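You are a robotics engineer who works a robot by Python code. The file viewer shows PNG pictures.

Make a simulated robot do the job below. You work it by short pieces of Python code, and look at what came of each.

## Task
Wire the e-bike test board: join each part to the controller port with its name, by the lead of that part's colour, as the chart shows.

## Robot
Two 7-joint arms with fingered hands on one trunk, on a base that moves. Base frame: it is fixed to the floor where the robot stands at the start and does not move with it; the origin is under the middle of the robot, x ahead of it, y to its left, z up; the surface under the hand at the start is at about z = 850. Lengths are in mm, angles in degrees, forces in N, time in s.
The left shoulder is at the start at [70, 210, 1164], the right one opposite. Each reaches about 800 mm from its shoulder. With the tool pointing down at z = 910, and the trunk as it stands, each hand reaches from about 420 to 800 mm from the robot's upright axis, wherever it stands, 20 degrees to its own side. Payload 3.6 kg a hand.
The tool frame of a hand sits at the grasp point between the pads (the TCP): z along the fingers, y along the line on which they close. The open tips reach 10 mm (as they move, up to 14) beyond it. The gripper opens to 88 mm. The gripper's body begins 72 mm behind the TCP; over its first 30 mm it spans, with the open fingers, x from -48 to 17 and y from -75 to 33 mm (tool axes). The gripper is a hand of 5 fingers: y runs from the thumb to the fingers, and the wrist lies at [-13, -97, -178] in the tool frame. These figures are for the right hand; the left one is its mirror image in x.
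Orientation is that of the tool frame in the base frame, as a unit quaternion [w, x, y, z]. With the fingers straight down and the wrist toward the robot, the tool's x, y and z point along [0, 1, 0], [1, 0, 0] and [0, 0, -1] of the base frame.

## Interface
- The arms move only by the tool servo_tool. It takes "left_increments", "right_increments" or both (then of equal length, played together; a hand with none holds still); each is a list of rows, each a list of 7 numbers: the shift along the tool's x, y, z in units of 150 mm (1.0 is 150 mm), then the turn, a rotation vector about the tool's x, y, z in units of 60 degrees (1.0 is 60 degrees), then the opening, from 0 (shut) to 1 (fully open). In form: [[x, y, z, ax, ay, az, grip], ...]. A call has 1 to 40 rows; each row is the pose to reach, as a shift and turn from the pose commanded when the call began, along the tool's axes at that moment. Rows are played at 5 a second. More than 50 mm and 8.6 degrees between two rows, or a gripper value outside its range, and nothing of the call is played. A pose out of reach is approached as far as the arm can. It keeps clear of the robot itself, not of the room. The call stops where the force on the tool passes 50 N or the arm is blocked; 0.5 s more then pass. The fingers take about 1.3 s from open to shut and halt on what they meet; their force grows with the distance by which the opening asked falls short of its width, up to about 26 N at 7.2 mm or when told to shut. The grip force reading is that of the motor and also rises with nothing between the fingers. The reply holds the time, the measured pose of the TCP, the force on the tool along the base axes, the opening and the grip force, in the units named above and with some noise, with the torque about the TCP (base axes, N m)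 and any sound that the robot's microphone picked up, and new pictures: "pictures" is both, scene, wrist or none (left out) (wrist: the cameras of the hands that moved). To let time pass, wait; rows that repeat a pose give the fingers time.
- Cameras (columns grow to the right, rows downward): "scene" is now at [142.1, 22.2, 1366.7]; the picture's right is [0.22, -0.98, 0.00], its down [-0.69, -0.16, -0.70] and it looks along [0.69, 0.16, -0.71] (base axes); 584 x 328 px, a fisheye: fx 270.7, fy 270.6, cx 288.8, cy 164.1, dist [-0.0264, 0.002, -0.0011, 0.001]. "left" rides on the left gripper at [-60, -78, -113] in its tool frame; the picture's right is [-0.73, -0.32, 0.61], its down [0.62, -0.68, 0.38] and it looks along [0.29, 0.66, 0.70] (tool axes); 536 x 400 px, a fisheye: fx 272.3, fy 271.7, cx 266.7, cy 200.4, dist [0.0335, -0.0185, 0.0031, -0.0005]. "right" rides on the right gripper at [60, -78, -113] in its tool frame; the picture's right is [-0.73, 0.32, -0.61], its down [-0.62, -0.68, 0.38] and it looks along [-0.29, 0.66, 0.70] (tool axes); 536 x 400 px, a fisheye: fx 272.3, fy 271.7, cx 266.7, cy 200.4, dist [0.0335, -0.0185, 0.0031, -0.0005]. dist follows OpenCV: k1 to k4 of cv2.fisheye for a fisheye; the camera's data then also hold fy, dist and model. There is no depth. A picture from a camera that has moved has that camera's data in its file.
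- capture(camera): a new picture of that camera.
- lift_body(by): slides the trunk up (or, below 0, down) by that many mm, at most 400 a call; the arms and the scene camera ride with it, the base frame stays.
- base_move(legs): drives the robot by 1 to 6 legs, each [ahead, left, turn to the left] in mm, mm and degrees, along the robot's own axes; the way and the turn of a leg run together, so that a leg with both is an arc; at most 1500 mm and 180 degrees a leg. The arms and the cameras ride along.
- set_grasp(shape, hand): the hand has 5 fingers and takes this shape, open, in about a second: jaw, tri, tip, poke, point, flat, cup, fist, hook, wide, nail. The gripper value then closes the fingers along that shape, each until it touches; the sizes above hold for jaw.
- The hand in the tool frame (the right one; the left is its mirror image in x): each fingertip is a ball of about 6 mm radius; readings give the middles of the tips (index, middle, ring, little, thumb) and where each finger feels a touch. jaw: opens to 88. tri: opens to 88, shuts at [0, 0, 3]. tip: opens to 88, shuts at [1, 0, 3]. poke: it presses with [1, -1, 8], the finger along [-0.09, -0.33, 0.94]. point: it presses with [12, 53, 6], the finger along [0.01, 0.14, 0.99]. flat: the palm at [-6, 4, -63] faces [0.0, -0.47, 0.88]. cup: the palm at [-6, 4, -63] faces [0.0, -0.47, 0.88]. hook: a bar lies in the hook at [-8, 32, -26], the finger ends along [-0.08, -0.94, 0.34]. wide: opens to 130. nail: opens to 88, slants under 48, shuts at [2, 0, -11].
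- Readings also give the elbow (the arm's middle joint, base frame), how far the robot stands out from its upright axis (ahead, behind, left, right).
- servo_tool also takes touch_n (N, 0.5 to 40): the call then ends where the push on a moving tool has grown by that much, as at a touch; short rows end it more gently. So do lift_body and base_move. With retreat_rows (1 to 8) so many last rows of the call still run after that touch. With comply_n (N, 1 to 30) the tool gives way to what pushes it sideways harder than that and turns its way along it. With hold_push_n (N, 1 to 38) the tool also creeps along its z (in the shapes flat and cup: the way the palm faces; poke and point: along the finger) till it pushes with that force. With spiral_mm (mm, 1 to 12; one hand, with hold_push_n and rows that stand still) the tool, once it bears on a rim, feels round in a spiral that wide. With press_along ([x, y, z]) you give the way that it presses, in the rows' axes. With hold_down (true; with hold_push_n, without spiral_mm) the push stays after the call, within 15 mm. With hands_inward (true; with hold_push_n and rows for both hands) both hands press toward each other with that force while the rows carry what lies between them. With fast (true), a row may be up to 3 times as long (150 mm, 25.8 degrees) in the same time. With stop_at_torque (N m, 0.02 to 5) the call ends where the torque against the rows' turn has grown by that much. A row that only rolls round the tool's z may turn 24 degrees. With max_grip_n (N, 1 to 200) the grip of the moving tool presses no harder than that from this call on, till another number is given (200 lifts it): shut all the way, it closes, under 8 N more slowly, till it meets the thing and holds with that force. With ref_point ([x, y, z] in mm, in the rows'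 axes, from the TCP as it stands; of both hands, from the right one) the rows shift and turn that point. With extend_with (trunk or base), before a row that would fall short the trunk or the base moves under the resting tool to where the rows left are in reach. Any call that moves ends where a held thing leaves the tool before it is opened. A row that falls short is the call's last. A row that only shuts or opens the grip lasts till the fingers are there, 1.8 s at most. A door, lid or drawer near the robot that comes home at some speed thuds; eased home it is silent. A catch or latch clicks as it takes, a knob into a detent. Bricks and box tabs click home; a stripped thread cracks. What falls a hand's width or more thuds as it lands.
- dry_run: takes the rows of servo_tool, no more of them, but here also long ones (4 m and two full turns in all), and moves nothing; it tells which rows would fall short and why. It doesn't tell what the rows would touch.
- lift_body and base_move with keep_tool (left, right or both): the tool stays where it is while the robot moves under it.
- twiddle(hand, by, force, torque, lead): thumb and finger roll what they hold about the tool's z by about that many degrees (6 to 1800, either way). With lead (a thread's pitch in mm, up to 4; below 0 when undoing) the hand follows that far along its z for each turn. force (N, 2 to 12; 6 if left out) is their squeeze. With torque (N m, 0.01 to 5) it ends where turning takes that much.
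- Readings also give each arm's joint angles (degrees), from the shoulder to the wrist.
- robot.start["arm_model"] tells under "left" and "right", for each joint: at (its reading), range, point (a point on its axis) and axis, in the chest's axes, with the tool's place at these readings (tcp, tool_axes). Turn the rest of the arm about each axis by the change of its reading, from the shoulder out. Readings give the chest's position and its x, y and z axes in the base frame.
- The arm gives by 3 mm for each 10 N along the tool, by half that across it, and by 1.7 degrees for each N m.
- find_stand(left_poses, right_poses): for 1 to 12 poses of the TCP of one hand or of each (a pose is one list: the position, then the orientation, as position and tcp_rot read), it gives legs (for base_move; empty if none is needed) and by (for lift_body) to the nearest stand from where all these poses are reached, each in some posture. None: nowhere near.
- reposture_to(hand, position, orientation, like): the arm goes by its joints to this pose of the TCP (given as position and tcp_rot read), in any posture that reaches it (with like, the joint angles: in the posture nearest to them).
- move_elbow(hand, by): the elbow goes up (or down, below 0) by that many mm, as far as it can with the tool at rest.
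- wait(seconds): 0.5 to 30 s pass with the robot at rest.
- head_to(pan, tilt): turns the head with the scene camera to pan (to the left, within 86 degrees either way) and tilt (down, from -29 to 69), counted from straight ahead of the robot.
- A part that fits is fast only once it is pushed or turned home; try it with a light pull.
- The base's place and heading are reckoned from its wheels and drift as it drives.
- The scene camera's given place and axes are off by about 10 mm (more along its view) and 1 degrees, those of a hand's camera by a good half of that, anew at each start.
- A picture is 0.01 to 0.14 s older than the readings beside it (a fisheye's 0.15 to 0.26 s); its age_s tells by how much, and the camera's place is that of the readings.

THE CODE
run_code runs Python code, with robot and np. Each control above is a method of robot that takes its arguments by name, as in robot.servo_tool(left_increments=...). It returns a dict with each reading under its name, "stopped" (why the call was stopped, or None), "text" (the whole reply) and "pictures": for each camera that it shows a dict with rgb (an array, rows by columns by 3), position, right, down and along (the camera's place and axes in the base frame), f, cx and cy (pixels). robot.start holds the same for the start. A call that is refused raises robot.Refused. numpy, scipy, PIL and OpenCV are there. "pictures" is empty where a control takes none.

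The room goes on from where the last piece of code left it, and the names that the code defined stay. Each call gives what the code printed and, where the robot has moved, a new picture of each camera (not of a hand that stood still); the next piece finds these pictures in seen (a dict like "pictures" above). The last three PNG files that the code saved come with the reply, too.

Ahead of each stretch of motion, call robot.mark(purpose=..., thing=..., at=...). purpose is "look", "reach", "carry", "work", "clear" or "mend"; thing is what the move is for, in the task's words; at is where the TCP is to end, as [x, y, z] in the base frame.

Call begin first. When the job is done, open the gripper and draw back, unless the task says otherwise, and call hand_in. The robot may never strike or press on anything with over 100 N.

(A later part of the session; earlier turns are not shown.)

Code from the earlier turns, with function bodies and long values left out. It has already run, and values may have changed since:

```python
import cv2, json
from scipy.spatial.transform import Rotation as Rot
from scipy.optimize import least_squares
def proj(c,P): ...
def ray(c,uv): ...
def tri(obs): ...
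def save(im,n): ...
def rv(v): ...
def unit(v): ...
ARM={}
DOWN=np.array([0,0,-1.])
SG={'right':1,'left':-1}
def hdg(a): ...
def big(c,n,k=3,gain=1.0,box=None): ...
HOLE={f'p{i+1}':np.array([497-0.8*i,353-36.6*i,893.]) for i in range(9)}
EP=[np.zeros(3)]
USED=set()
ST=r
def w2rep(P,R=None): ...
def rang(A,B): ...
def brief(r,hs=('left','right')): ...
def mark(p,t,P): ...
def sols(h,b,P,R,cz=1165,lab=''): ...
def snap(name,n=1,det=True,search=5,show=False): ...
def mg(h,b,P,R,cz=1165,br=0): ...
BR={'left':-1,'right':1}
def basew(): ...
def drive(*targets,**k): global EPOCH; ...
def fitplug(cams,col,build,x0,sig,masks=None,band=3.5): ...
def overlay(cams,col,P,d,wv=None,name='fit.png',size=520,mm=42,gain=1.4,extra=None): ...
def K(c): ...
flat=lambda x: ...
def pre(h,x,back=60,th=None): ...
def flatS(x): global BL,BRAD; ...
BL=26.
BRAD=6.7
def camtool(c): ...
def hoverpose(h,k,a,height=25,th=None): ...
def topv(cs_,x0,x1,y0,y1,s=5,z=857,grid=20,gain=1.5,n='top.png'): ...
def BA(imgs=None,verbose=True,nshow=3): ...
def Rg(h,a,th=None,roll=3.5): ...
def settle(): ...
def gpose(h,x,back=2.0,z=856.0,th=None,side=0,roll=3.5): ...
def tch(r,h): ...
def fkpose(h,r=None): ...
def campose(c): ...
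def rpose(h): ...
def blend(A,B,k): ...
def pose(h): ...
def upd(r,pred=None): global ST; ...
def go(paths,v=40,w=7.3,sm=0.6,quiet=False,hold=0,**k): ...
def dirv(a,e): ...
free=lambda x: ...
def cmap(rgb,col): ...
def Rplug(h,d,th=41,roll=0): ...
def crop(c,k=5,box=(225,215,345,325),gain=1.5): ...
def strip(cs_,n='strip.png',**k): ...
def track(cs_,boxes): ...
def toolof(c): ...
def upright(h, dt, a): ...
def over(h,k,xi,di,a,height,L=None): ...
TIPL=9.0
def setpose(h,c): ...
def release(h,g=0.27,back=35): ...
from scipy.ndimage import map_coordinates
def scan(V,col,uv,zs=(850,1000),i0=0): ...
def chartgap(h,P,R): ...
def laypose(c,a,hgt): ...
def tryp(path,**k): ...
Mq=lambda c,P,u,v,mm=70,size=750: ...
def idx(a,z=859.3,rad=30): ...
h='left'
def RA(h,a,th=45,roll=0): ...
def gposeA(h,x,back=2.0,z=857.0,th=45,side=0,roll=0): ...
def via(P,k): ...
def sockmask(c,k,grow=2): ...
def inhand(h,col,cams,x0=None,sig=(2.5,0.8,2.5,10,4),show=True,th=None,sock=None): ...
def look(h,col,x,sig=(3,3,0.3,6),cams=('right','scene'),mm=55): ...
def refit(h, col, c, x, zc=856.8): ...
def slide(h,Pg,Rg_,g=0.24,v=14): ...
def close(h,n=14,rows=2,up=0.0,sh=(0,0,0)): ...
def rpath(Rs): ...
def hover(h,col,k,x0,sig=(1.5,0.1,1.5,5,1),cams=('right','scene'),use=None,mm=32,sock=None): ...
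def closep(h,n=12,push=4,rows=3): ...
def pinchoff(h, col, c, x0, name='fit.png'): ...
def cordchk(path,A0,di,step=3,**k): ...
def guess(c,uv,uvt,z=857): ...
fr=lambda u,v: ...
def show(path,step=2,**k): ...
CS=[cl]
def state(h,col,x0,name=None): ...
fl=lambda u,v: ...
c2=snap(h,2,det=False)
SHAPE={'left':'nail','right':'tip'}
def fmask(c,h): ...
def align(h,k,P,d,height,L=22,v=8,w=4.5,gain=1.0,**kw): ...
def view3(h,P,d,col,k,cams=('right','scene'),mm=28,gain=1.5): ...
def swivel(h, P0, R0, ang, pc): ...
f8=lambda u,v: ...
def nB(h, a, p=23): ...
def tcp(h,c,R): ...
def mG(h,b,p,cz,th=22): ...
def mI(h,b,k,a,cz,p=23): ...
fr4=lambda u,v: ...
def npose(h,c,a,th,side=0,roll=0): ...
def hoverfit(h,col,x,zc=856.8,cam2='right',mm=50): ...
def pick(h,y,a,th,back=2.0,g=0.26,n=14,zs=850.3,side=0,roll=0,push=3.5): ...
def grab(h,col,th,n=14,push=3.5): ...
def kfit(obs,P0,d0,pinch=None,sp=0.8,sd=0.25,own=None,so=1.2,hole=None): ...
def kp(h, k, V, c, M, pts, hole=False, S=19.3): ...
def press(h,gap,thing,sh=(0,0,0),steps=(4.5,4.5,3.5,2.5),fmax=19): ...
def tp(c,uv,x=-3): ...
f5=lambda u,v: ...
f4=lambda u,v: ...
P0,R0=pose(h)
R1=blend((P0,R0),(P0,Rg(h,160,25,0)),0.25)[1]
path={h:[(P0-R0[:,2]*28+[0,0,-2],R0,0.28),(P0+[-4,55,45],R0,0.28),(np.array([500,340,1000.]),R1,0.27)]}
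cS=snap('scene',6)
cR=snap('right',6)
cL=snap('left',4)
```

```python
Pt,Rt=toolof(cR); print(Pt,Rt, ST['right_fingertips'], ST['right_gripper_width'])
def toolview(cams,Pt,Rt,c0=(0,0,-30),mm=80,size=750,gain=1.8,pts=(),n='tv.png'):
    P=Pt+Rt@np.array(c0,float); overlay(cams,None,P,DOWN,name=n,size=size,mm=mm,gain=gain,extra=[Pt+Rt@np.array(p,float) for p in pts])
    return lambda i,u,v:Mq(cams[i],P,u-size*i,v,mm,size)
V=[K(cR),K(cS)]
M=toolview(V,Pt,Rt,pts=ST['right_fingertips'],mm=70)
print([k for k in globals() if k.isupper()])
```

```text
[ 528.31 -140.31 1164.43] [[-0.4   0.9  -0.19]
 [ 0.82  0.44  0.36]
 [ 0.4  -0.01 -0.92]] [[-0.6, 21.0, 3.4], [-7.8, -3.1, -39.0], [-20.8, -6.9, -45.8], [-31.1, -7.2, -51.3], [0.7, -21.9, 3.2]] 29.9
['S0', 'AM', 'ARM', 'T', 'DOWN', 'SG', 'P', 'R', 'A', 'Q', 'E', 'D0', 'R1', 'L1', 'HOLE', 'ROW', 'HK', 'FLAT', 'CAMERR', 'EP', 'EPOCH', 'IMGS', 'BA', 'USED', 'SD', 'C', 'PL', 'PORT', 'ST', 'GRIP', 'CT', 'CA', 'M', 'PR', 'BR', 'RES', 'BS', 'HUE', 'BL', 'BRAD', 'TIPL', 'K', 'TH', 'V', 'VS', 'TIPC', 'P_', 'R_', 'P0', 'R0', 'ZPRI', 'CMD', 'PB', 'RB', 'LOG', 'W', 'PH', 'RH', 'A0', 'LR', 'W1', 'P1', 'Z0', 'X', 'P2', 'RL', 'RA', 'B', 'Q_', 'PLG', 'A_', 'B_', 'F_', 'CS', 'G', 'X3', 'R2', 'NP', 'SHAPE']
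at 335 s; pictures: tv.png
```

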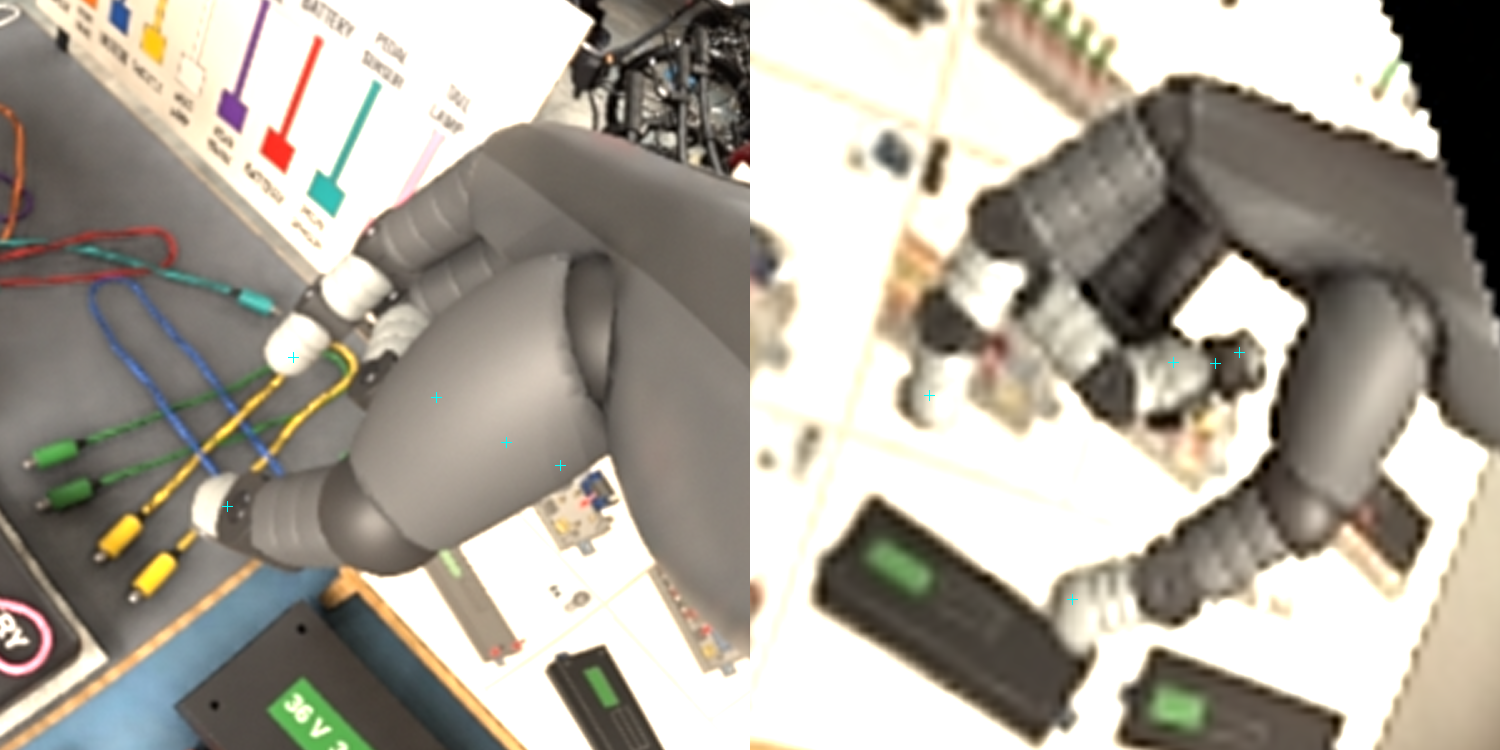

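```python
J={'itip':((295,348),(935,400)),'iDIP':((315,298),(950,320)),'iPIP':((380,238),(1003,222)),'iMCP':((492,165),(1165,115)),'ttip':((224,505),(1080,612)),'tIP':((255,528),(1165,592)),'tMCP':((365,522),(1298,508)),'tCMC':((530,400),(1355,350))}
for k_,(a,b) in J.items():
    P_,e=tri([(V[0],M(0,*a)),(V[1],M(1,*b))]); print(k_,np.round(Rt.T@(P_-Pt),1),np.round(e,1))
def tB(h,c,R): return np.array(c,float)-R@np.array([0,-0.5,3.0])
def mGt(h,b,p,cz,th=36): R=Rg(h,p[2],th,0); return mg(h,b,tB(h,[p[0],p[1],857],R),R,cz,0)
def mIt(h,b,k,a,cz,p=36): R=nB(h,a,p); return min(mg(h,b,tB(h,HOLE[k]+[0,0,z],R),R,cz,0) for z in (13,35))
for hh in ('right','left'):
  out=[]
  for x in (60,100,140,180):
    for y in (100,150,200,250,300):
      for a in (-20,-10,0,15,30):
        for cz in (1160,1220,1290):
          b=(x,y,a); m=[mGt(hh,b,(554,199,110),cz),mGt(hh,b,(560,228,148),cz),mIt(hh,b,'p7',-2,cz),mIt(hh,b,'red',-2,cz)]
          out.append((min(m),b,cz,np.round(m).astype(int).tolist()))
  out.sort(key=lambda t:-t[0]); print(hh); [print(o) for o in out[:8]]
  print('now',[o for o in out if o[1]==(180,200,-10) and o[2]==1220])
```

```text
itip [ 0.9 20.5  2. ] [2.3 0.8]
iDIP [ 6.8 26.8 -9.6] [0.6 0.2]
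iPIP [  8.4  32.1 -29.8] [1.2 0.4]
iMCP [ 13.5  23.2 -65.7] [2.5 0.7]
ttip [  2.  -23.6   2.7] [2.1 0.7]
tIP [  2.6 -31.4 -12.8] [0.8 0.2]
tMCP [  4.3 -36.5 -42.8] [0.4 0.1]
tCMC [  4.5 -24.5 -68.6] [1.6 0.3]
right
(np.float64(19.345083034987624), (100, 200, -10), 1290, [48, 28, 19, 19])
(np.float64(19.327762133665516), (60, 200, 0), 1290, [56, 36, 19, 20])
(np.float64(19.06207806803286), (60, 300, 0), 1290, [58, 32, 19, 25])
(np.float64(18.496431692668466), (60, 150, 0), 1290, [49, 29, 22, 18])
(np.float64(18.484110399403505), (100, 300, -10), 1290, [57, 32, 18, 27])
(np.float64(18.324972362197087), (60, 250, 0), 1290, [58, 34, 18, 23])
(np.float64(18.246689632503546), (140, 300, -20), 1290, [53, 30, 18, 27])
(np.float64(18.04325015183315), (100, 250, -10), 1290, [54, 33, 18, 22])
now [(-99, (180, 200, -10), 1220, [30, 44, -99, -99])]
left
(np.float64(-8.87957407057246), (100, 200, -20), 1220, [-9, 5, 2, -1])
(np.float64(-13.069903762619163), (60, 100, -20), 1290, [-13, -10, 11, 20])
(np.float64(-13.70473042061792), (100, 100, -10), 1290, [-14, -6, 11, 22])
(np.float64(-13.728306109650305), (60, 150, -20), 1220, [-14, -4, 2, 8])
(np.float64(-13.859950648431834), (100, 200, -20), 1290, [-14, 3, 13, 13])
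(np.float64(-14.791974291103031), (100, 250, -20), 1160, [-15, 4, -2, -2])
(np.float64(-18.025123099672726), (100, 150, -10), 1220, [-18, -2, 3, 6])
(np.float64(-18.891501581028592), (100, 250, -20), 1220, [-19, 4, 2, 0])
now [(-97, (180, 200, -10), 1220, [-5, 12, -97, -97])]
at 335 s; pictures: none, as the robot has not moved
```

```python
Pt,Rt=toolof(cL); V=[K(cL),K(cS),K(cR)]
M=toolview(V,Pt,Rt,pts=ST['left_fingertips'],mm=70,size=520,gain=2.2,c0=(0,0,-40))
```

```text
at 335 s; pictures: tv.png
```

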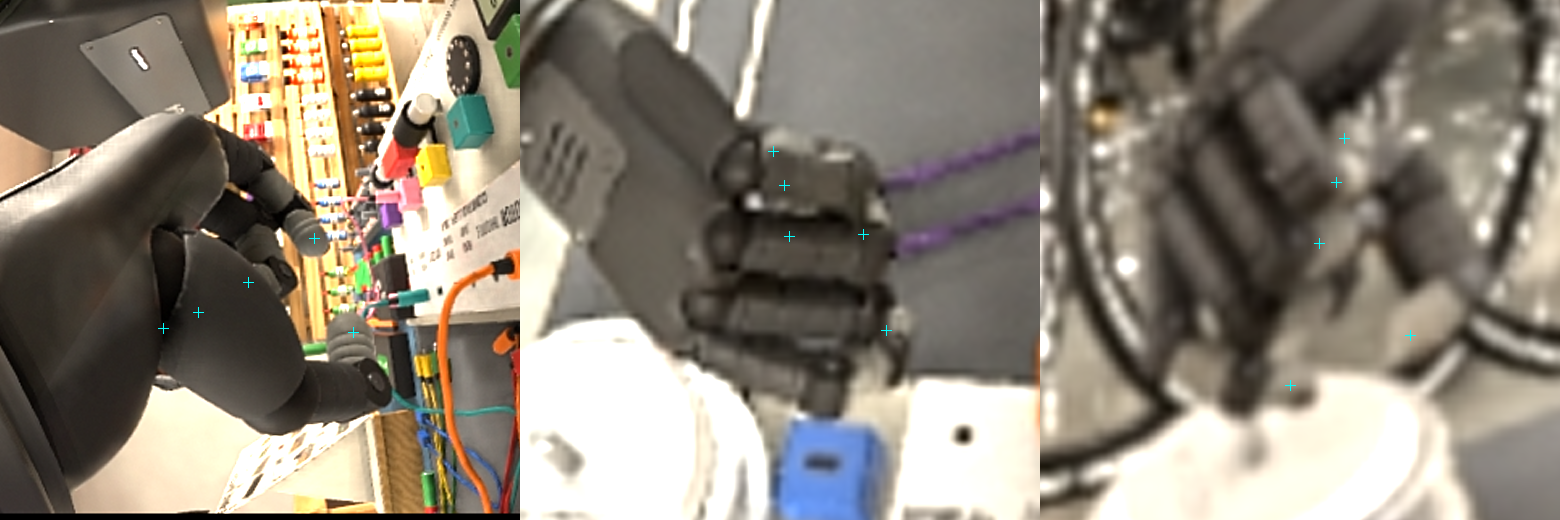

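```python
J={'tIP':[(0,372,385),(2,1472,285)],'tMCP':[(0,280,398),(2,1412,170)],'iPIP':[(0,252,168),(1,835,372)],'iDIP':[(0,285,205),(1,890,358)],'iMCP':[(0,185,140),(1,700,335)],'mPIP':[(1,868,308),(2,1265,305)],'lPIP':[(1,855,172),(2,1320,195)],'lMCP':[(1,735,170),(2,1250,72)]}
for k_,o in J.items():
    P_,e=tri([(V[i],M(i,u,v)) for i,u,v in o]); print(k_,np.round(Rt.T@(P_-Pt),1),np.round(e,1))
```

```text
tIP [ -2.5 -39.4 -16.5] [6.5 1.4]
tMCP [ -4.1 -43.5 -54.5] [5.3 0.8]
iPIP [ -0.1  40.5 -31.5] [3.1 1.1]
iDIP [  1.9  33.9 -15. ] [1.6 0.6]
iMCP [ -4.7  28.  -64.9] [1.7 0.5]
mPIP [ 13.8  25.4 -24.6] [1.1 1. ]
lPIP [ 40.   11.  -35.9] [1.4 1.2]
lMCP [ 42.   16.7 -70.1] [0.5 0.4]
at 335 s; pictures: none, as the robot has not moved
```

```python
def caps(h,w,shape=None):
    shape=shape or SHAPE[h]; A_=np.array
    if shape=='tip':
        e=(w-29.9)/2; it,iD,iP=A_([-0.3,21+e,3.4]),A_([4,26+.8*e,-10]),A_([7,32+.55*e,-30]); tt,tI,tM=A_([.7,-21.9-e,3.2]),A_([2,-30-.85*e,-12.5]),A_([4,-36-.45*e,-43])
    else:
        e=(w-23.8)/2; it,iD,iP=A_([2.3,18.1+e,-10.9]),A_([3,31.5+.9*e,-16]),A_([5,40+.55*e,-32]); tt,tI,tM=A_([2.4,-18.8-e,-10.9]),A_([2.5,-35.5-.9*e,-16]),A_([4,-42-.5*e,-48])
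    iM=A_([10,25,-65]); tC=A_([4.5,-24,-72]); Wr=A_([-13,-97,-178]); Pb=A_([-13,-45,-122])
    L=[('idx1',it,iD,6.2),('idx2',iD,iP,7.3),('idx3',iP,iM,9),('th1',tt,tI,6.5),('th2',tI,tM,8),('th3',tM,tC,13),('thenar',tC,Pb,17)]
    for n,a,b,c in (('mid',(-8,27,-66),(-11,24,-28),(-9,5,-25)),('ring',(-24,24,-67),(-26,20,-30),(-23,2,-31)),('lit',(-40,18,-69),(-37.5,15,-31.5),(-34,0,-38))):
        L+=[(n,A_(a),A_(b),7.5 if n!='lit' else 6.5),(n+'2',A_(b),A_(c),6.5)]
    L+=[('palm',iM,Pb+[14,0,0],14),('palm2',A_([-37,18,-69]),Pb-[14,0,0],14),('wrist',Pb+[0,-10,-10],Wr,36),('cam',A_([60,-78,-113]),A_([63,-84,-120]),15),('arm',A_([63,-84,-120]),A_([15,-75,-155]),9)]
    P=[];Rr=[];N=[]
    for n,a,b,r_ in L:
        m=max(2,int(np.linalg.norm(b-a)/3)+1); P.append(a+np.outer(np.linspace(0,1,m),b-a)); Rr+=[r_]*m; N+=[n]*m
    return np.vstack(P)*[SG[h],1,1],A_(Rr),A_(N)
QB=rv([0,0,np.radians(-1.85)])
def sdbox(X,c,hf,Q=QB):
    q=np.abs((X-c)@Q)-hf; return np.linalg.norm(np.maximum(q,0),axis=1)+np.minimum(q.max(1),0)
def sdcyl(X,c,r_,z0,z1):
    q=np.c_[np.hypot(X[:,0]-c[0],X[:,1]-c[1])-r_,np.abs(X[:,2]-(z0+z1)/2)-(z1-z0)/2]; return np.linalg.norm(np.maximum(q,0),axis=1)+np.minimum(q.max(1),0)
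def envd(X,used=None):
    used=USED if used is None else used; D={}
    D['mat']=X[:,2]-850.3; D['board']=sdbox(X,[398,205,855],[125,360,5.5]); D['ctrl']=sdbox(X,[473.5,207,878],[37.5,163,19]); D['batt']=sdbox(X,[468,-77,882],[37,57,23])
    D['motor']=sdcyl(X,(465,480),55,860,915)
    for k,P in HOLE.items():
        if k[0]=='p' and len(k)==2: pass
        else: D['S'+k]=sdbox(X,[P[0],P[1],872.5],[15,15,12.3])
        if k in used: D['plug_'+k]=np.minimum(sdcyl(X,P,6.7,P[2],P[2]+27) if k not in('p3','p7','red','blue') else sdbox(X,P+[0,0,13],[5,9,14]),sdcyl(X,P,3,P[2],P[2]+36))
    for k,top in PARTTOP.items(): D['part_'+k]=sdbox(X,[HOLE[k][0]-43,HOLE[k][1],(860+top)/2],[22,36,(top-860)/2])
    return D
PARTTOP=dict(orange=895,white=902,green=882,teal=875,yellow=890,pink=884,purple=892)
def clear_(h,P,R,w,shape=None,used=None,lim=8,skip=()):
    X,r_,N=caps(h,w,shape); X=P+X@R.T; o=[]
    for k,d in envd(X,used).items():
        if k in skip: continue
        d=d-r_; i=d.argmin()
        if d[i]<lim: o.append((round(float(d[i]),1),k,str(N[i])))
    return sorted(o)
for k in ('p7','red'):
    for p in (30,36,41):
        R=nB('right',-1.9,p); print(k,p,[clear_('right',tB('right',HOLE[k]+[0,0,15],R),R,w) for w in (17,25)])
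for p in (30,36,41):
    R=Rg('right',110,p,0); print('R2',p,clear_('right',tB('right',[555,196,857],R),R,27))
    R=Rg('right',148,p,0); print('R1',p,clear_('right',tB('right',[560,228,857],R),R,27))
def plugpts(P,d,col,wv=None,part='body'):
    d=unit(d); u=unit(np.cross(d,[0,0,1.]) if wv is None else wv-(wv@d)*d); v=np.cross(d,u)
    a,b_={'body':(-BL/2,BL/2),'tip':(BL/2,BL/2+TIPL),'tail':(-BL/2-6,-BL/2)}[part]
    if col in('red','blue') and part!='tail':
        w,t=FLATS if part=='body' else (6,2.25); ring=np.array([i*w*u+j*t*v for i,j in((1,1),(1,-1),(-1,-1),(-1,1))])
    else:
        r_={'body':BRAD,'tip':2.75,'tail':3}[part]; an=np.linspace(0,2*np.pi,20,endpoint=False); ring=r_*(np.outer(np.cos(an),u)+np.outer(np.sin(an),v))
    return np.vstack([P+a*d+ring,P+b_*d+ring])
FLATS=(9,5.5)
V=[K(cL),K(cS),K(cR)]
xb,e=fitplug([K(cS)],'blue',flat,np.array([649,-144,856,268.]),(3,3,0.3,6)); print(xb,e)
x1=np.array([560,229,856,146.]); x2=np.array([554,198,856,106.])
overlay(V,'red',*flat(x1),mm=40,name='a.png'); overlay(V,'red',*flat(x2),mm=40,name='b.png')
```

```text
p7 30 [[(4.1, 'plug_p8', 'th2')], [(1.7, 'plug_p8', 'th1')]]
p7 36 [[(3.6, 'plug_p8', 'th2')], [(1.5, 'plug_p8', 'th1')]]
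p7 41 [[(3.1, 'plug_p8', 'th2')], [(1.0, 'plug_p8', 'th2')]]
red 30 [[(-0.9, 'batt', 'th2'), (-0.5, 'part_purple', 'cam'), (5.2, 'ctrl', 'idx2')], [(-3.6, 'batt', 'th2'), (-0.5, 'part_purple', 'cam'), (3.0, 'ctrl', 'idx2')]]
red 36 [[(0.1, 'batt', 'th2'), (6.4, 'ctrl', 'idx2')], [(-2.9, 'batt', 'th2'), (3.9, 'ctrl', 'idx2')]]
red 41 [[(0.6, 'batt', 'th2'), (7.1, 'ctrl', 'idx2')], [(-2.2, 'batt', 'th2'), (4.7, 'ctrl', 'idx2')]]
R2 30 [(0.0, 'mat', 'idx1'), (5.0, 'board', 'th1'), (6.3, 'ctrl', 'th3')]
R1 30 [(0.0, 'mat', 'idx1')]
R2 36 [(0.0, 'mat', 'idx1'), (5.2, 'board', 'th1'), (7.8, 'ctrl', 'th3')]
R1 36 [(0.0, 'mat', 'idx1')]
R2 41 [(0.0, 'mat', 'idx1'), (5.2, 'board', 'th2')]
R1 41 [(0.0, 'mat', 'idx1')]
[ 652.37 -145.27  856.03  267.95] 0.13084584923262654
at 335 s; pictures: a.png, b.png
```

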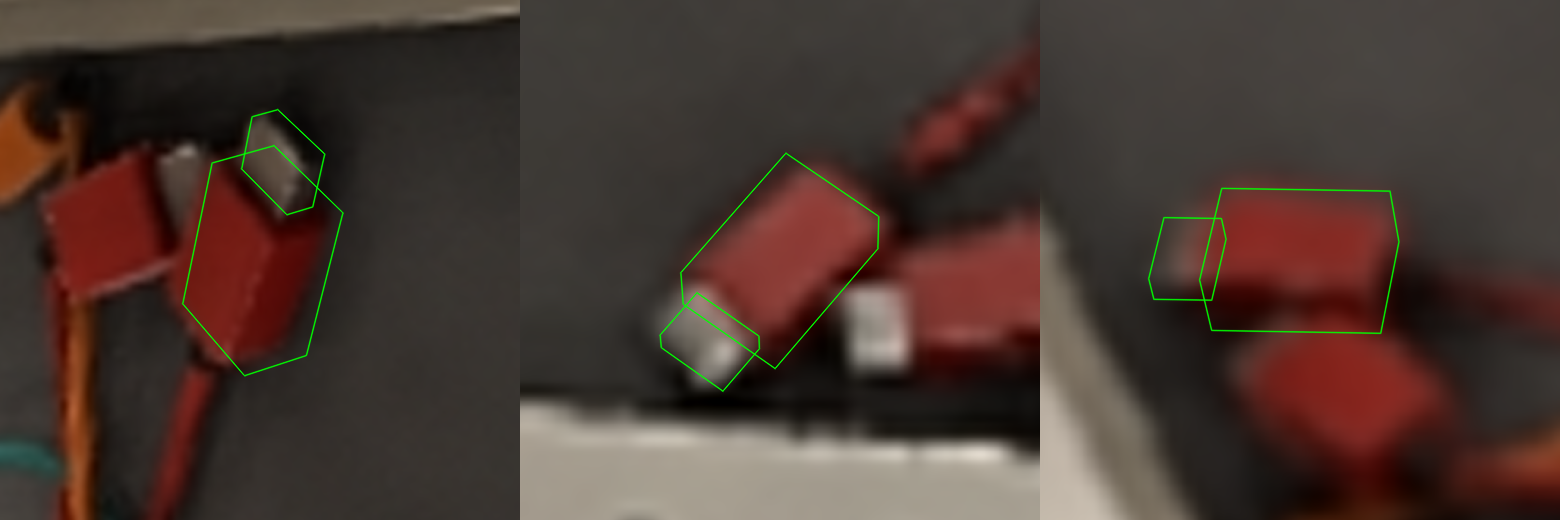

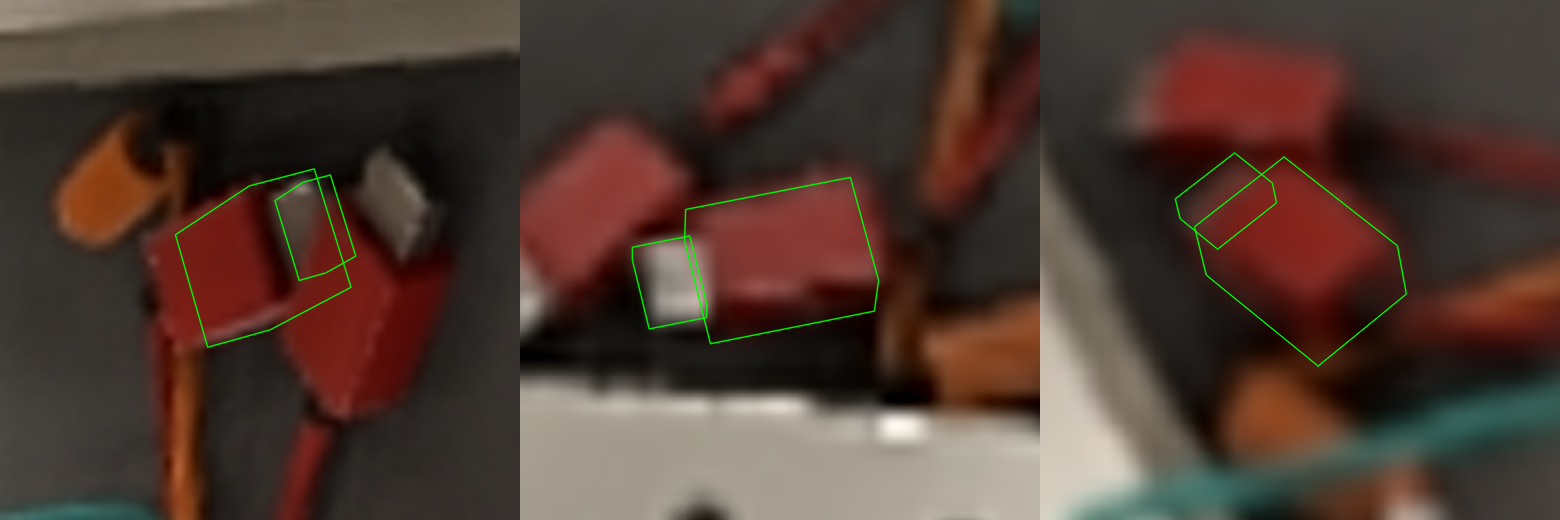

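```python
def boxfit(V,Pc,pts,x0,mm=40,size=520,dims=(26,16,10),sd=(1.5,2,2)):
    # pts: (tile,(a,b,c) corner signs: along, left, up; u,v)
    def res(y):
        o=[(y[4:7]-dims)/np.array(sd),y[7:].ravel()/0.8]
        d=hdg(y[3]); l=np.array([-d[1],d[0],0])
        for i,s,u,v in pts:
            X=np.array([y[0],y[1],850.3+y[2]+y[6]/2])+s[0]*d*y[4]/2+s[1]*l*y[5]/2+np.array([0,0,s[2]*y[6]/2])+y[7+3*i:10+3*i]
            r=ray(V[i],Mq(V[i],Pc,u-size*i,v,mm,size))[0]; w=X-V[i]['position']; o.append((w-(w@r)*r)/0.6)
        o.append([y[2]/0.2]); return np.concatenate(o)
    s=least_squares(res,np.r_[x0[0],x0[1],0,x0[3],dims,np.zeros(3*len(V))]); print(np.round(s.x,1),np.round(np.abs(s.fun).max(),1)); return s.x
# facing the tip, 'left' = +90 deg from the heading
y1=boxfit(V,x1[:3],[(1,(-1,-1,1),810,163),(1,(-1,1,1),887,220),(1,(1,1,1),775,333),(1,(1,-1,1),697,285),(0,(1,1,1),215,172),(0,(1,-1,1),272,238),(0,(-1,-1,1),225,350),(0,(-1,1,1),172,285),(0,(1,-1,-1),332,222),(2,(1,-1,1),1215,195),(2,(-1,-1,1),1392,212),(2,(-1,1,1),1360,297),(2,(1,1,1),1200,280)],x1)
y2=boxfit(V,x2[:3],[(1,(-1,-1,1),858,165),(1,(-1,1,1),880,258),(1,(1,1,1),715,300),(1,(1,-1,1),692,208),(0,(-1,1,1),145,232),(0,(1,1,1),245,185),(0,(1,-1,1),280,292),(0,(-1,-1,1),175,345),(2,(-1,1,1),1315,308),(2,(-1,-1,1),1385,250),(2,(1,1,1),1195,220)],x2)
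```

```text
[559.1 227.    0.  140.5  25.3  15.6  10.9   0.2  -0.3   0.1   0.1   0.    0.1  -0.4   0.2   0.3] 2.8
[553.6 197.4   0.  106.5  27.1  16.1  13.4  -0.7   0.1   0.4   1.   -0.    0.4  -0.3  -0.1  -0.3] 2.9
at 335 s; pictures: none, as the robot has not moved
```

```python
FLATS=(8,5.3)
def carve(V,col,box,st=2.5,thr=0.25):
    g=np.stack(np.meshgrid(*[np.arange(a,b,st) for a,b in box],indexing='ij'),-1).reshape(-1,3); s=np.ones(len(g))*9
    for v in V:
        m=cv2.dilate(cmap(v['rgb'],col).astype(np.float32),np.ones((2,2),np.uint8)); m=cv2.GaussianBlur(m,(0,0),0.6); m=m/np.percentile(m[m>0.02],90)
        q=proj(v,g); s=np.minimum(s,map_coordinates(m,[q[:,1],q[:,0]],order=1))
    return g[s>thr]
X=carve(V,'teal',((480,700),(60,200),(851,990)))
for x in range(480,700,10):
    k=X[(X[:,0]>=x)&(X[:,0]<x+10)]
    if len(k): print(x,len(k),np.round(k.min(0)),np.round(k.max(0)))
b=(70,200,-3)
for lab,c_,R in (('R2',[554,196,857],Rg('right',106.5,36,0)),('R2 hover',[554,196,1000],Rg('right',106.5,36,0)),('R1',[559,227,857],Rg('right',140.5,36,0)),('p7',HOLE['p7']+[0,0,15],nB('right',-1.9,36)),('red',HOLE['red']+[0,0,15],nB('right',-1.9,36))):
    for cz in (1260,1290,1320): sols('right',b,tB('right',c_,R),R,cz,lab+' %d'%cz)
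print(ARM['right']['rng'])
```

```text
480 148 [482.  90. 896.] [488. 108. 924.]
490 241 [490.  88. 896.] [498. 105. 956.]
500 2 [500.  90. 956.] [500.  92. 956.]
570 34 [572.  80. 934.] [578.  90. 941.]
580 80 [580.  80. 916.] [588. 102. 938.]
590 156 [590.  85. 856.] [598. 148. 928.]
600 169 [600. 102. 851.] [605. 148. 901.]
620 1 [625. 178. 858.] [625. 178. 858.]
630 5 [638. 168. 861.] [638. 172. 866.]
640 31 [640. 160. 858.] [648. 170. 866.]
650 34 [650. 158. 861.] [658. 170. 866.]
660 11 [660. 158. 861.] [668. 162. 866.]
690 1 [698. 130. 856.] [698. 130. 856.]
R2 1260 | m 34 q [  38   31  -68   92 -130   34 -134] E [ 248 -346 -211] | m 51 q [ 54  33 -91  92  45 -23  67] E [ 289 -357 -159]
R2 1290 | m 35 q [  39   30  -73   87 -129   28 -134] E [ 252 -340 -211] | m 54 q [ 51  31 -90  87  46 -20  63] E [ 283 -346 -174]
R2 1320 | m 36 q [  44   29  -84   81 -128   19 -130] E [ 267 -333 -201] | m 51 q [ 48  29 -89  81  49 -16  57] E [ 277 -334 -190]
R2 hover 1260 | m 34 q [  84   38 -106  110 -128   28  -95] E [ 323 -381  -33] | m 34 q [  89   37 -112  110   49  -24   91] E [ 328 -376  -15]
R2 hover 1290 | m 36 q [  56   38  -76  107 -127   41 -117] E [ 287 -378 -138] | m 36 q [  81   37 -107  107   47  -25   88] E [ 324 -376  -49]
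R2 hover 1320 | m 35 q [  49   36  -72  104 -129   41 -122] E [ 273 -370 -166] | m 40 q [  73   37 -102  104   45  -25   83] E [ 316 -374  -83]
R1 1260 | m 29 q [  72   17 -113   64  -30   32  142] E [ 351 -274 -105] | m 41 q [ 61  19 -93  64 122 -39 -25] E [ 330 -283 -146]
R1 1290 | m 34 q [  67   14 -112   57  -29   34  137] E [ 344 -260 -128] | m 38 q [ 58  16 -91  57 124 -40 -31] E [ 324 -267 -163]
R1 1320 | m 34 q [  60   11 -104   48  -35   38  135] E [ 330 -244 -158] | m 34 q [ 54  12 -89  48 126 -42 -38] E [ 316 -247 -179]
p7 1260 | m 12 q [  82   36 -135  126  152   52 -135] E [ 323 -376  -57] | m 18 q [  73   42 -124  126  -25  -48   34] E [ 298 -398  -86]
p7 1290 | m 17 q [ -19   -5  -10  121 -147   55   66] E [  -4 -178 -298] | m 23 q [  64   43 -118  121  -29  -44   32] E [ 280 -400 -120]
p7 1320 | m 20 q [ -19   -1  -12  115 -144   48   66] E [  -3 -198 -299] | m 28 q [  59   41 -117  115  -34  -43   34] E [ 274 -394 -139]
red 1260 | m 18 q [  65   68 -118  126  135   25 -139] E [ 187 -487  -71] | m 18 q [  65   68 -118  126  -45  -25   41] E [ 187 -487  -71]
red 1290 | m 23 q [  58   66 -114  120  127   25 -134] E [ 189 -480  -91] | m 23 q [  58   66 -114  120  -53  -25   46] E [ 189 -480  -91]
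red 1320 | m 29 q [  51   63 -110  115  120   25 -129] E [ 189 -472 -112] | m 29 q [  51   63 -110  115  -60  -25   51] E [ 189 -472 -112]
[[ -66.  170.]
 [ -23.  147.]
 [-147.  147.]
 [   2.  144.]
 [-164.  164.]
 [ -81.   81.]
 [-172.  172.]]
at 335 s; pictures: none, as the robot has not moved
```

```python
BR['right']=-1
def mGt(h,b,p,cz,th=36,br=0): R=Rg(h,p[2],th,0); return mg(h,b,tB(h,[p[0],p[1],857],R),R,cz,br)
def mIt(h,b,k,a,cz,p=36,br=0,zs=(15,100)): R=nB(h,a,p); return min(mg(h,b,tB(h,HOLE[k]+[0,0,z],R),R,cz,br) for z in zs)
for b in ((95,200,-10),(80,200,-10),(70,170,-10),(60,200,-10),(90,170,-10),(60,200,-3),(40,200,-5)):
    for cz in (1290,1320,1350):
        print(b,cz,np.round([mGt('right',b,(554,197,106),cz,br=-1),mGt('right',b,(559,227,140),cz,br=-1),mIt('right',b,'p7',-2,cz,br=-1),mIt('right',b,'red',-2,cz,br=-1)]))
V=[K(cR),K(cS)]
ex=[np.array([468,-77,882])+QB@[i*37,j*57,23] for i in (-1,1) for j in (-1,1)]+[HOLE['red']+QB@[i*15,j*15,-1] for i in (-1,1) for j in (-1,1)]+[np.array([473.5,207,878])+QB@[i*37.5,-163,19] for i in (-1,1)]
overlay(V,None,np.array([470,-10,895.]),DOWN,mm=85,size=750,extra=ex,gain=1.6)
```

```text
(95, 200, -10) 1290 [48. 32. 10. 10.]
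(95, 200, -10) 1320 [46. 28. 15. 14.]
(95, 200, -10) 1350 [ 43. -98.  19.  19.]
(80, 200, -10) 1290 [46. 29. 13. 12.]
(80, 200, -10) 1320 [44. 25. 17. 17.]
(80, 200, -10) 1350 [ 41. -98.  22.  21.]
(70, 170, -10) 1290 [ 41. -98.  16.  13.]
(70, 170, -10) 1320 [ 38. -98.  20.  17.]
(70, 170, -10) 1350 [ 35. -99.  25.  22.]
(60, 200, -10) 1290 [ 44. -98.  16.  16.]
(60, 200, -10) 1320 [ 41. -98.  20.  20.]
(60, 200, -10) 1350 [ 38. -99.  25.  25.]
(90, 170, -10) 1290 [43. 27. 13.  9.]
(90, 170, -10) 1320 [ 41. -98.  17.  14.]
(90, 170, -10) 1350 [ 38. -98.  22.  19.]
(60, 200, -3) 1290 [53. 37. 12. 11.]
(60, 200, -3) 1320 [51. 33. 16. 16.]
(60, 200, -3) 1350 [47. 18. 20. 21.]
(40, 200, -5) 1290 [48. 28. 16. 16.]
(40, 200, -5) 1320 [ 45. -98.  20.  20.]
(40, 200, -5) 1350 [ 42. -99.  25.  25.]
at 335 s; pictures: fit.png
```

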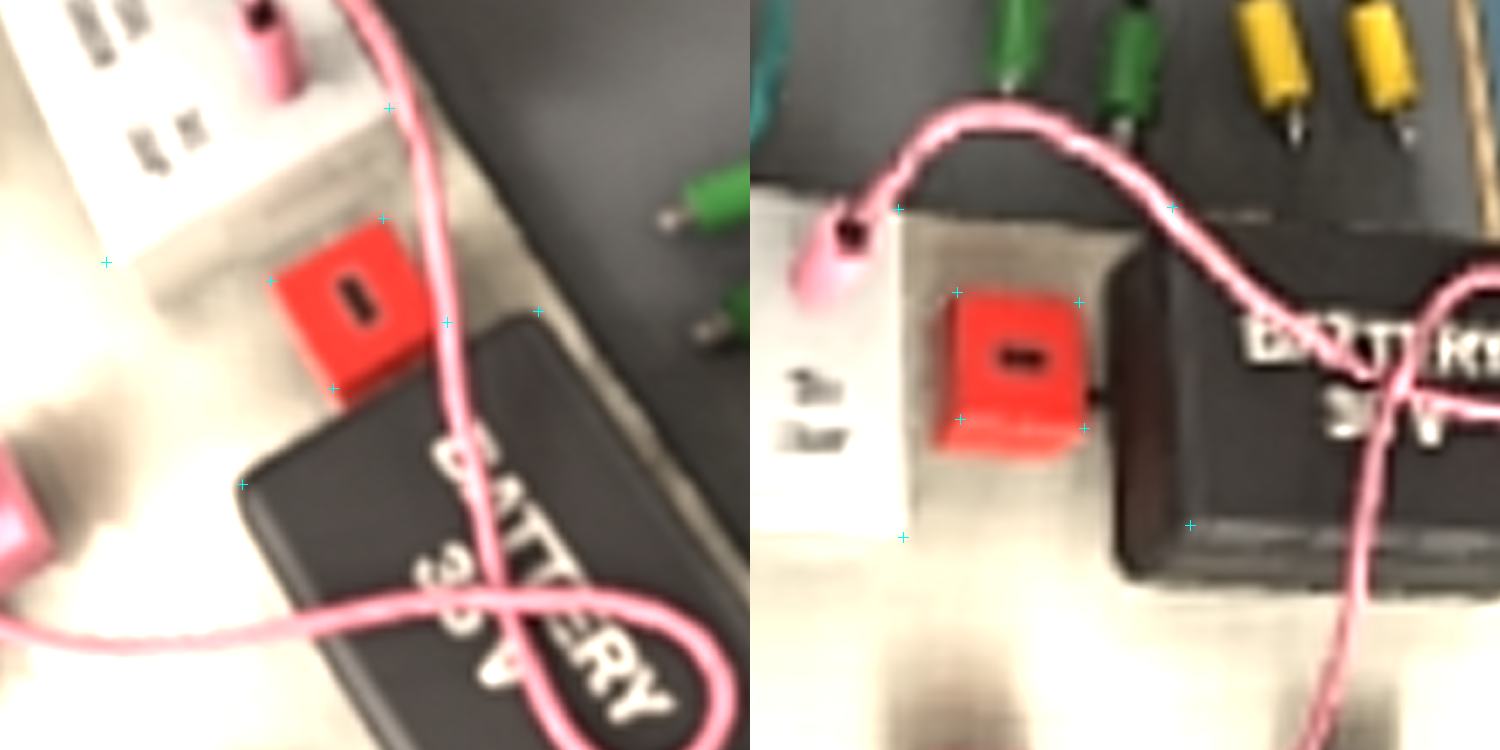

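```python
h='right'; TH_=38
x2=np.array([553.6,197.4,856,106.5]); x1=np.array([559.1,227,856,140.5])
def tpose(h,x,th,back=3.0,z=857.0,side=0,roll=0,A=False):
    R=RA(h,x[3],th,roll) if A else Rg(h,x[3],th,roll); return tB(h,np.r_[x[:2],z]-back*hdg(x[3])+side*R[:,1],R),R
Pg,Rg_=tpose(h,x2,TH_,4)
mark('reach','red lead, first plug',Pg)
r=upd(robot.lift_body(by=100)); brief(r)
r=drive((80,200,-10))
```

```text
t 337.3 stopped: None | base [175.3, 196.6, -9.8] chest z 1318.6
  left [ 500.59  341.73 1100.  ] F [1.1, -0.7, 0.5] w 23.9 gf 0.0 q [ 34  92 -60 128 -30  59  24]
  right [ 526.51 -139.59 1263.7 ] F [0.2, -1.2, -0.2] w 29.9 gf 0.0 q [  45   80  -20  115  -64   79 -173]
t 339.4 stopped: None | base [73.6, 200.2, -10.6] chest z 1318.5
  left [ 403.98  343.32 1099.5 ] F [0.1, 0.5, 0.1] w 24.0 gf 0.0 q [ 34  92 -60 128 -30  59  24]
  right [ 427.   -137.91 1261.9 ] F [0.6, 0.3, 0.4] w 30.0 gf 0.0 q [  45   80  -20  115  -64   79 -173]
at 339 s; pictures: scene, right, left
```

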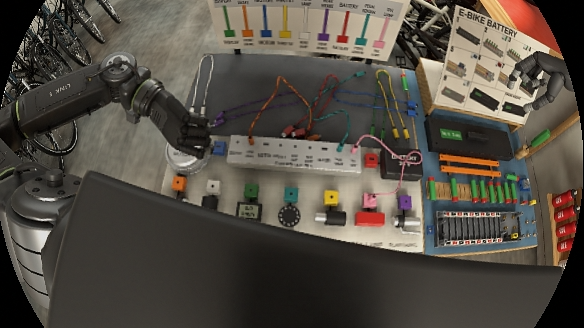

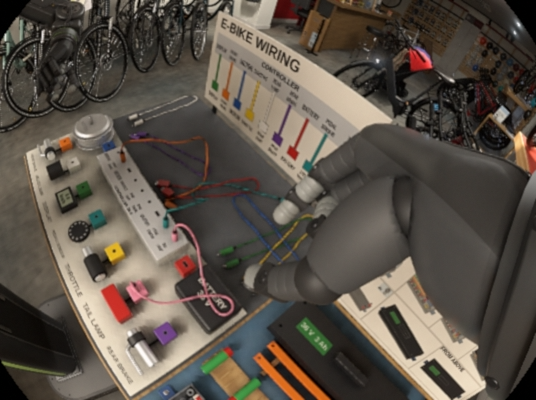

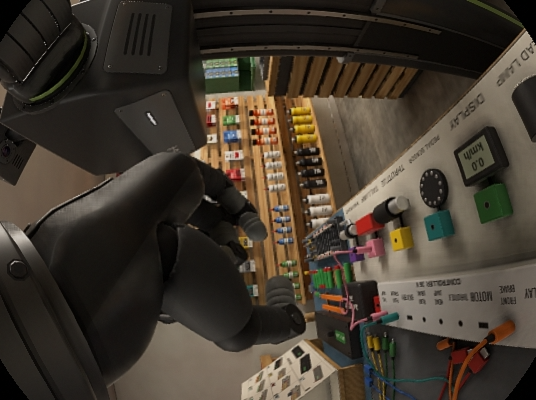

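```python
cS=snap('scene',6,search=9); cR=snap('right',4,search=9); cL=snap('left',4,search=9); print([len(c['obs']) for c in (cS,cR,cL)]); BA(); print(basew(),EP[-1])
b=basew(); cz=ST['chest position'][2]
for z in (0,60,150): sols('right',b,Pg+[0,0,z],Rg_,cz,'R2+%d'%z)
print(pose('right'), rang(pose('right')[1],Rg_))
V=[K(cS),K(cR)]
ex=[]
for k,top in PARTTOP.items(): ex+=[np.array([HOLE[k][0]-43,HOLE[k][1],top])+QB@[i*22,j*36,0] for i in (-1,1) for j in (-1,1)]
def marks(c,ex,box,k=5,gain=1.3):
    im=np.ascontiguousarray(crop(c,k,box,gain).astype(np.uint8))
    for q in proj(c,np.array(ex)): cv2.drawMarker(im,(int((q[0]-box[0]+.5)*k),int((q[1]-box[1]+.5)*k)),(0,255,255),cv2.MARKER_CROSS,9,1)
    return im
save(marks(V[0],ex,(155,130,440,240)),'a.png'); save(marks(V[1],ex,(20,110,260,390),4),'b.png')
```

```text
[13, 13, 9]
left [-6.81 -6.92  3.83 -0.32  0.41  0.05] sd [0.15 0.12 0.26 0.03 0.02 0.03]
right [-4.47  4.63  1.28 -0.1  -0.17 -0.  ] sd [0.32 0.34 0.35 0.03 0.04 0.03]
EP [2.23 2.37 0.24] [0.56 0.48 0.07] p1 [497.1  351.58 897.58] p9 [488.04  63.3  897.61] [0.36 0.37 0.19] row z 885.6
scene 13 rms 0.06 max 0.15 jit [ 0.29  0.06 -0.48 -0.06  0.03  0.01]
right 13 rms 0.07 max 0.16 jit [-0.05  0.01  0.23 -0.06  0.03  0.  ]
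left 9 rms 0.05 max 0.09 jit [ 0.24 -0.06  0.1   0.01  0.01 -0.01]
[ 75.84 201.   -10.36] [2.23 2.37 0.24]
R2+0 | m 41 q [  58   19 -105   74 -115    8 -128] E [ 317 -286 -165] | m 43 q [ 49  20 -90  74  70 -16  35] E [ 292 -291 -196]
R2+60 | m 42 q [  55   25  -92   86 -121   22 -127] E [ 306 -315 -165] | m 48 q [ 55  25 -92  86  59 -22  53] E [ 306 -315 -165]
R2+150 | m 42 q [  61   29  -85   99 -122   34 -121] E [ 315 -337 -135] | m 45 q [  73   29 -101   99   56  -24   72] E [ 337 -334  -86]
(array([ 426.95, -137.74, 1261.9 ]), array([[-0.39,  0.9 , -0.19],
       [ 0.82,  0.44,  0.36],
       [ 0.41, -0.01, -0.91]])) 16.87733389081263
at 339 s; pictures: a.png, b.png
```

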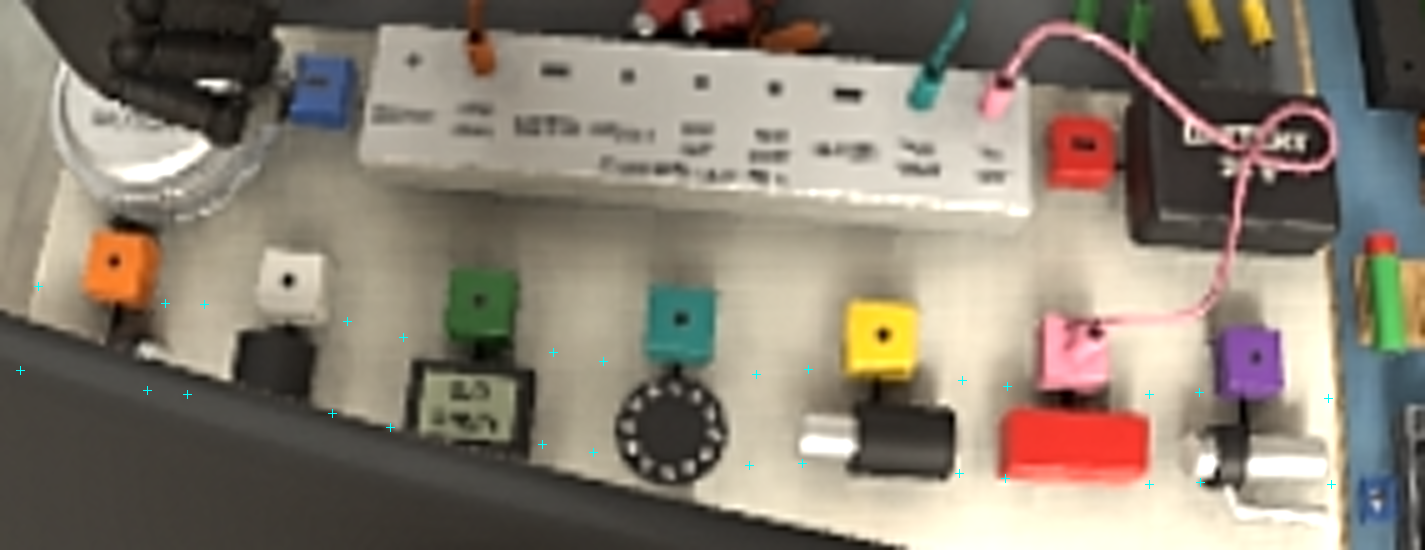

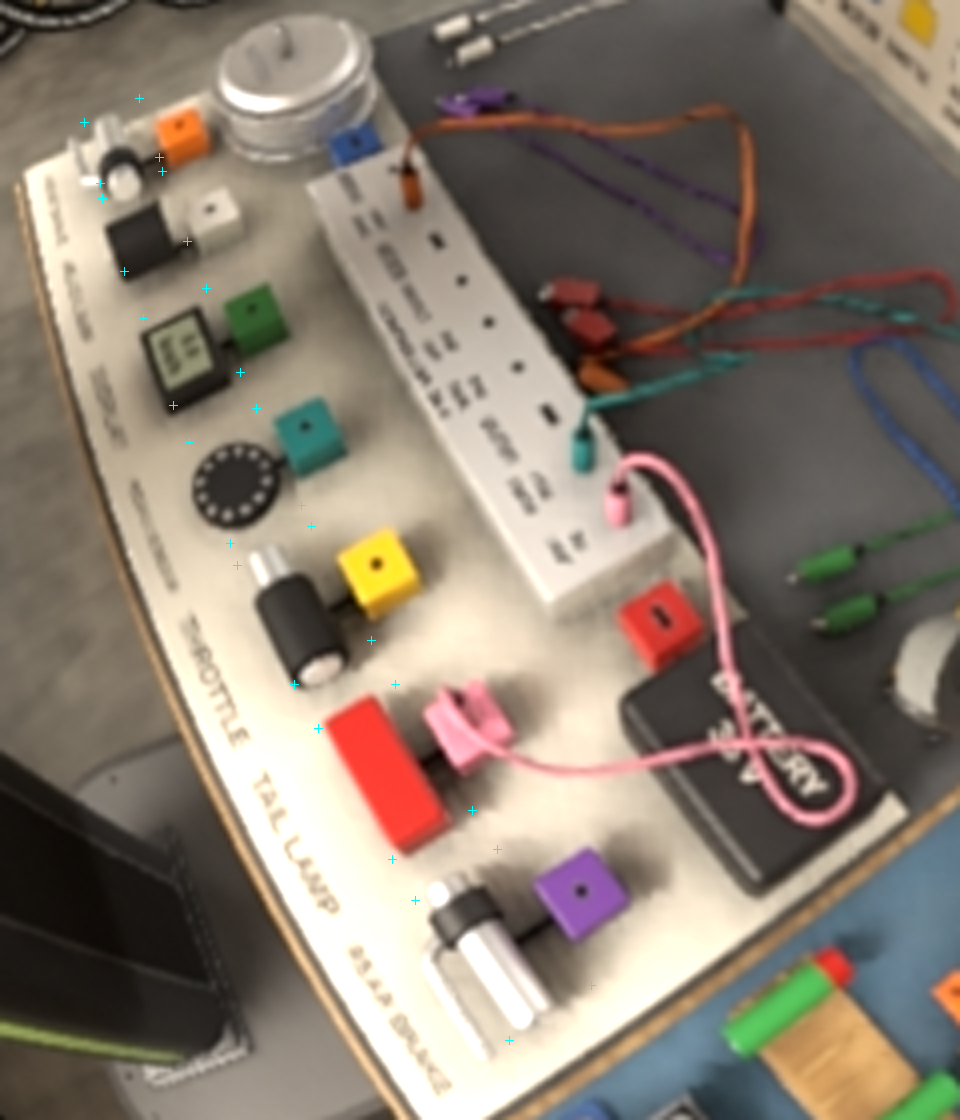

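```python
def fkw(h,q,b=None,cz=None):
    A=ARM[h]; b=basew() if b is None else b; cz=cz or ST['chest position'][2]; R=np.eye(3); t=np.zeros(3); E=None
    for i in range(7):
        Ri=rv(np.array(A['a'][i])*np.radians(q[i]-A['at'][i])); t=t+R@(A['p'][i]-Ri@A['p'][i]); R=R@Ri
        if i==2: E=R@A['p'][3]+t
    Rt=R@A['R']; W=R@A['W']+t; Q=rv([0,0,np.radians(b[2])]); o=np.array([b[0]+2,b[1]+2,cz])
    return o+Q@(W-Rt@A['wt']),Q@Rt,o+Q@E
q0=np.array(ST['right_joint angles']); print(fkw('right',q0)[0],pose('right')[0])
q1=np.array([75,30,-100,102,54,-27,76.])
for k in np.linspace(0,1,9):
    P,R,E=fkw('right',q0+(q1-q0)*k); X,r_,N=caps('right',30); X=P+X@R.T; print(np.round(P),np.round(E),np.round(X.min(0)),np.round(X.max(0)))
```

```text
[ 419.18 -139.46 1264.7 ] [ 426.95 -137.74 1261.9 ]
[ 419. -139. 1265.] [ 116. -325. 1293.] [ 340. -256. 1261.] [ 463. -129. 1423.]
[ 444.  -59. 1298.] [ 145. -320. 1271.] [ 404. -240. 1276.] [ 489.  -51. 1421.]
[ 482.  -13. 1342.] [ 176. -311. 1254.] [ 436. -211. 1283.] [ 520.   -4. 1409.]
[ 537.    9. 1359.] [ 207. -298. 1241.] [ 463. -173. 1294.] [ 550.   24. 1377.]
[ 596.   31. 1331.] [ 239. -282. 1233.] [ 484. -129. 1250.] [ 603.   52. 1341.]
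[ 633.   70. 1264.] [ 269. -263. 1229.] [ 497.  -81. 1177.] [ 643.   91. 1302.]
[ 634.  118. 1181.] [ 298. -242. 1229.] [ 498.  -33. 1153.] [ 637.  136. 1251.]
[ 603.  163. 1101.] [ 325. -218. 1234.] [ 470.   12. 1086.] [ 631.  176. 1190.]
[ 557.  189. 1030.] [ 348. -192. 1241.] [ 481.   49. 1028.] [ 595.  196. 1163.]
at 339 s; pictures: none, as the robot has not moved
```

```python
def repost(h,P,R,like):
    Pr,Rr=w2rep(P,R); q=Rot.from_matrix(Rr).as_quat()
    r=upd(robot.reposture_to(hand=h,position=[float(v) for v in Pr],orientation=[float(q[3]),*map(float,q[:3])],like=[float(v) for v in like]),{h:(Pr,Rr)}); brief(r,[h]); return r
r=repost('right',Pg+[0,0,150],Rg_,[73,29,-101,99,56,-24,72])
c=snap('right',2); o=snap('left',3); BA(verbose=False); print(toolof(c)[0],pose('right')[0])
overlay([K(c),K(o)],'red',*flat(x2),mm=70,size=750,gain=1.5)
```

```text
t 344.0 stopped: None | base [73.5, 200.3, -10.6] chest z 1318.1
  right [ 555.45  191.98 1009.37] F [-0.1, 0.4, 0.6] w 30.0 gf 0.1 q [ 70  30 -97 101  54 -27  70]
[ 555.98  192.73 1009.09] [ 555.05  192.36 1009.37]
at 344 s; pictures: scene, right, fit.png
```

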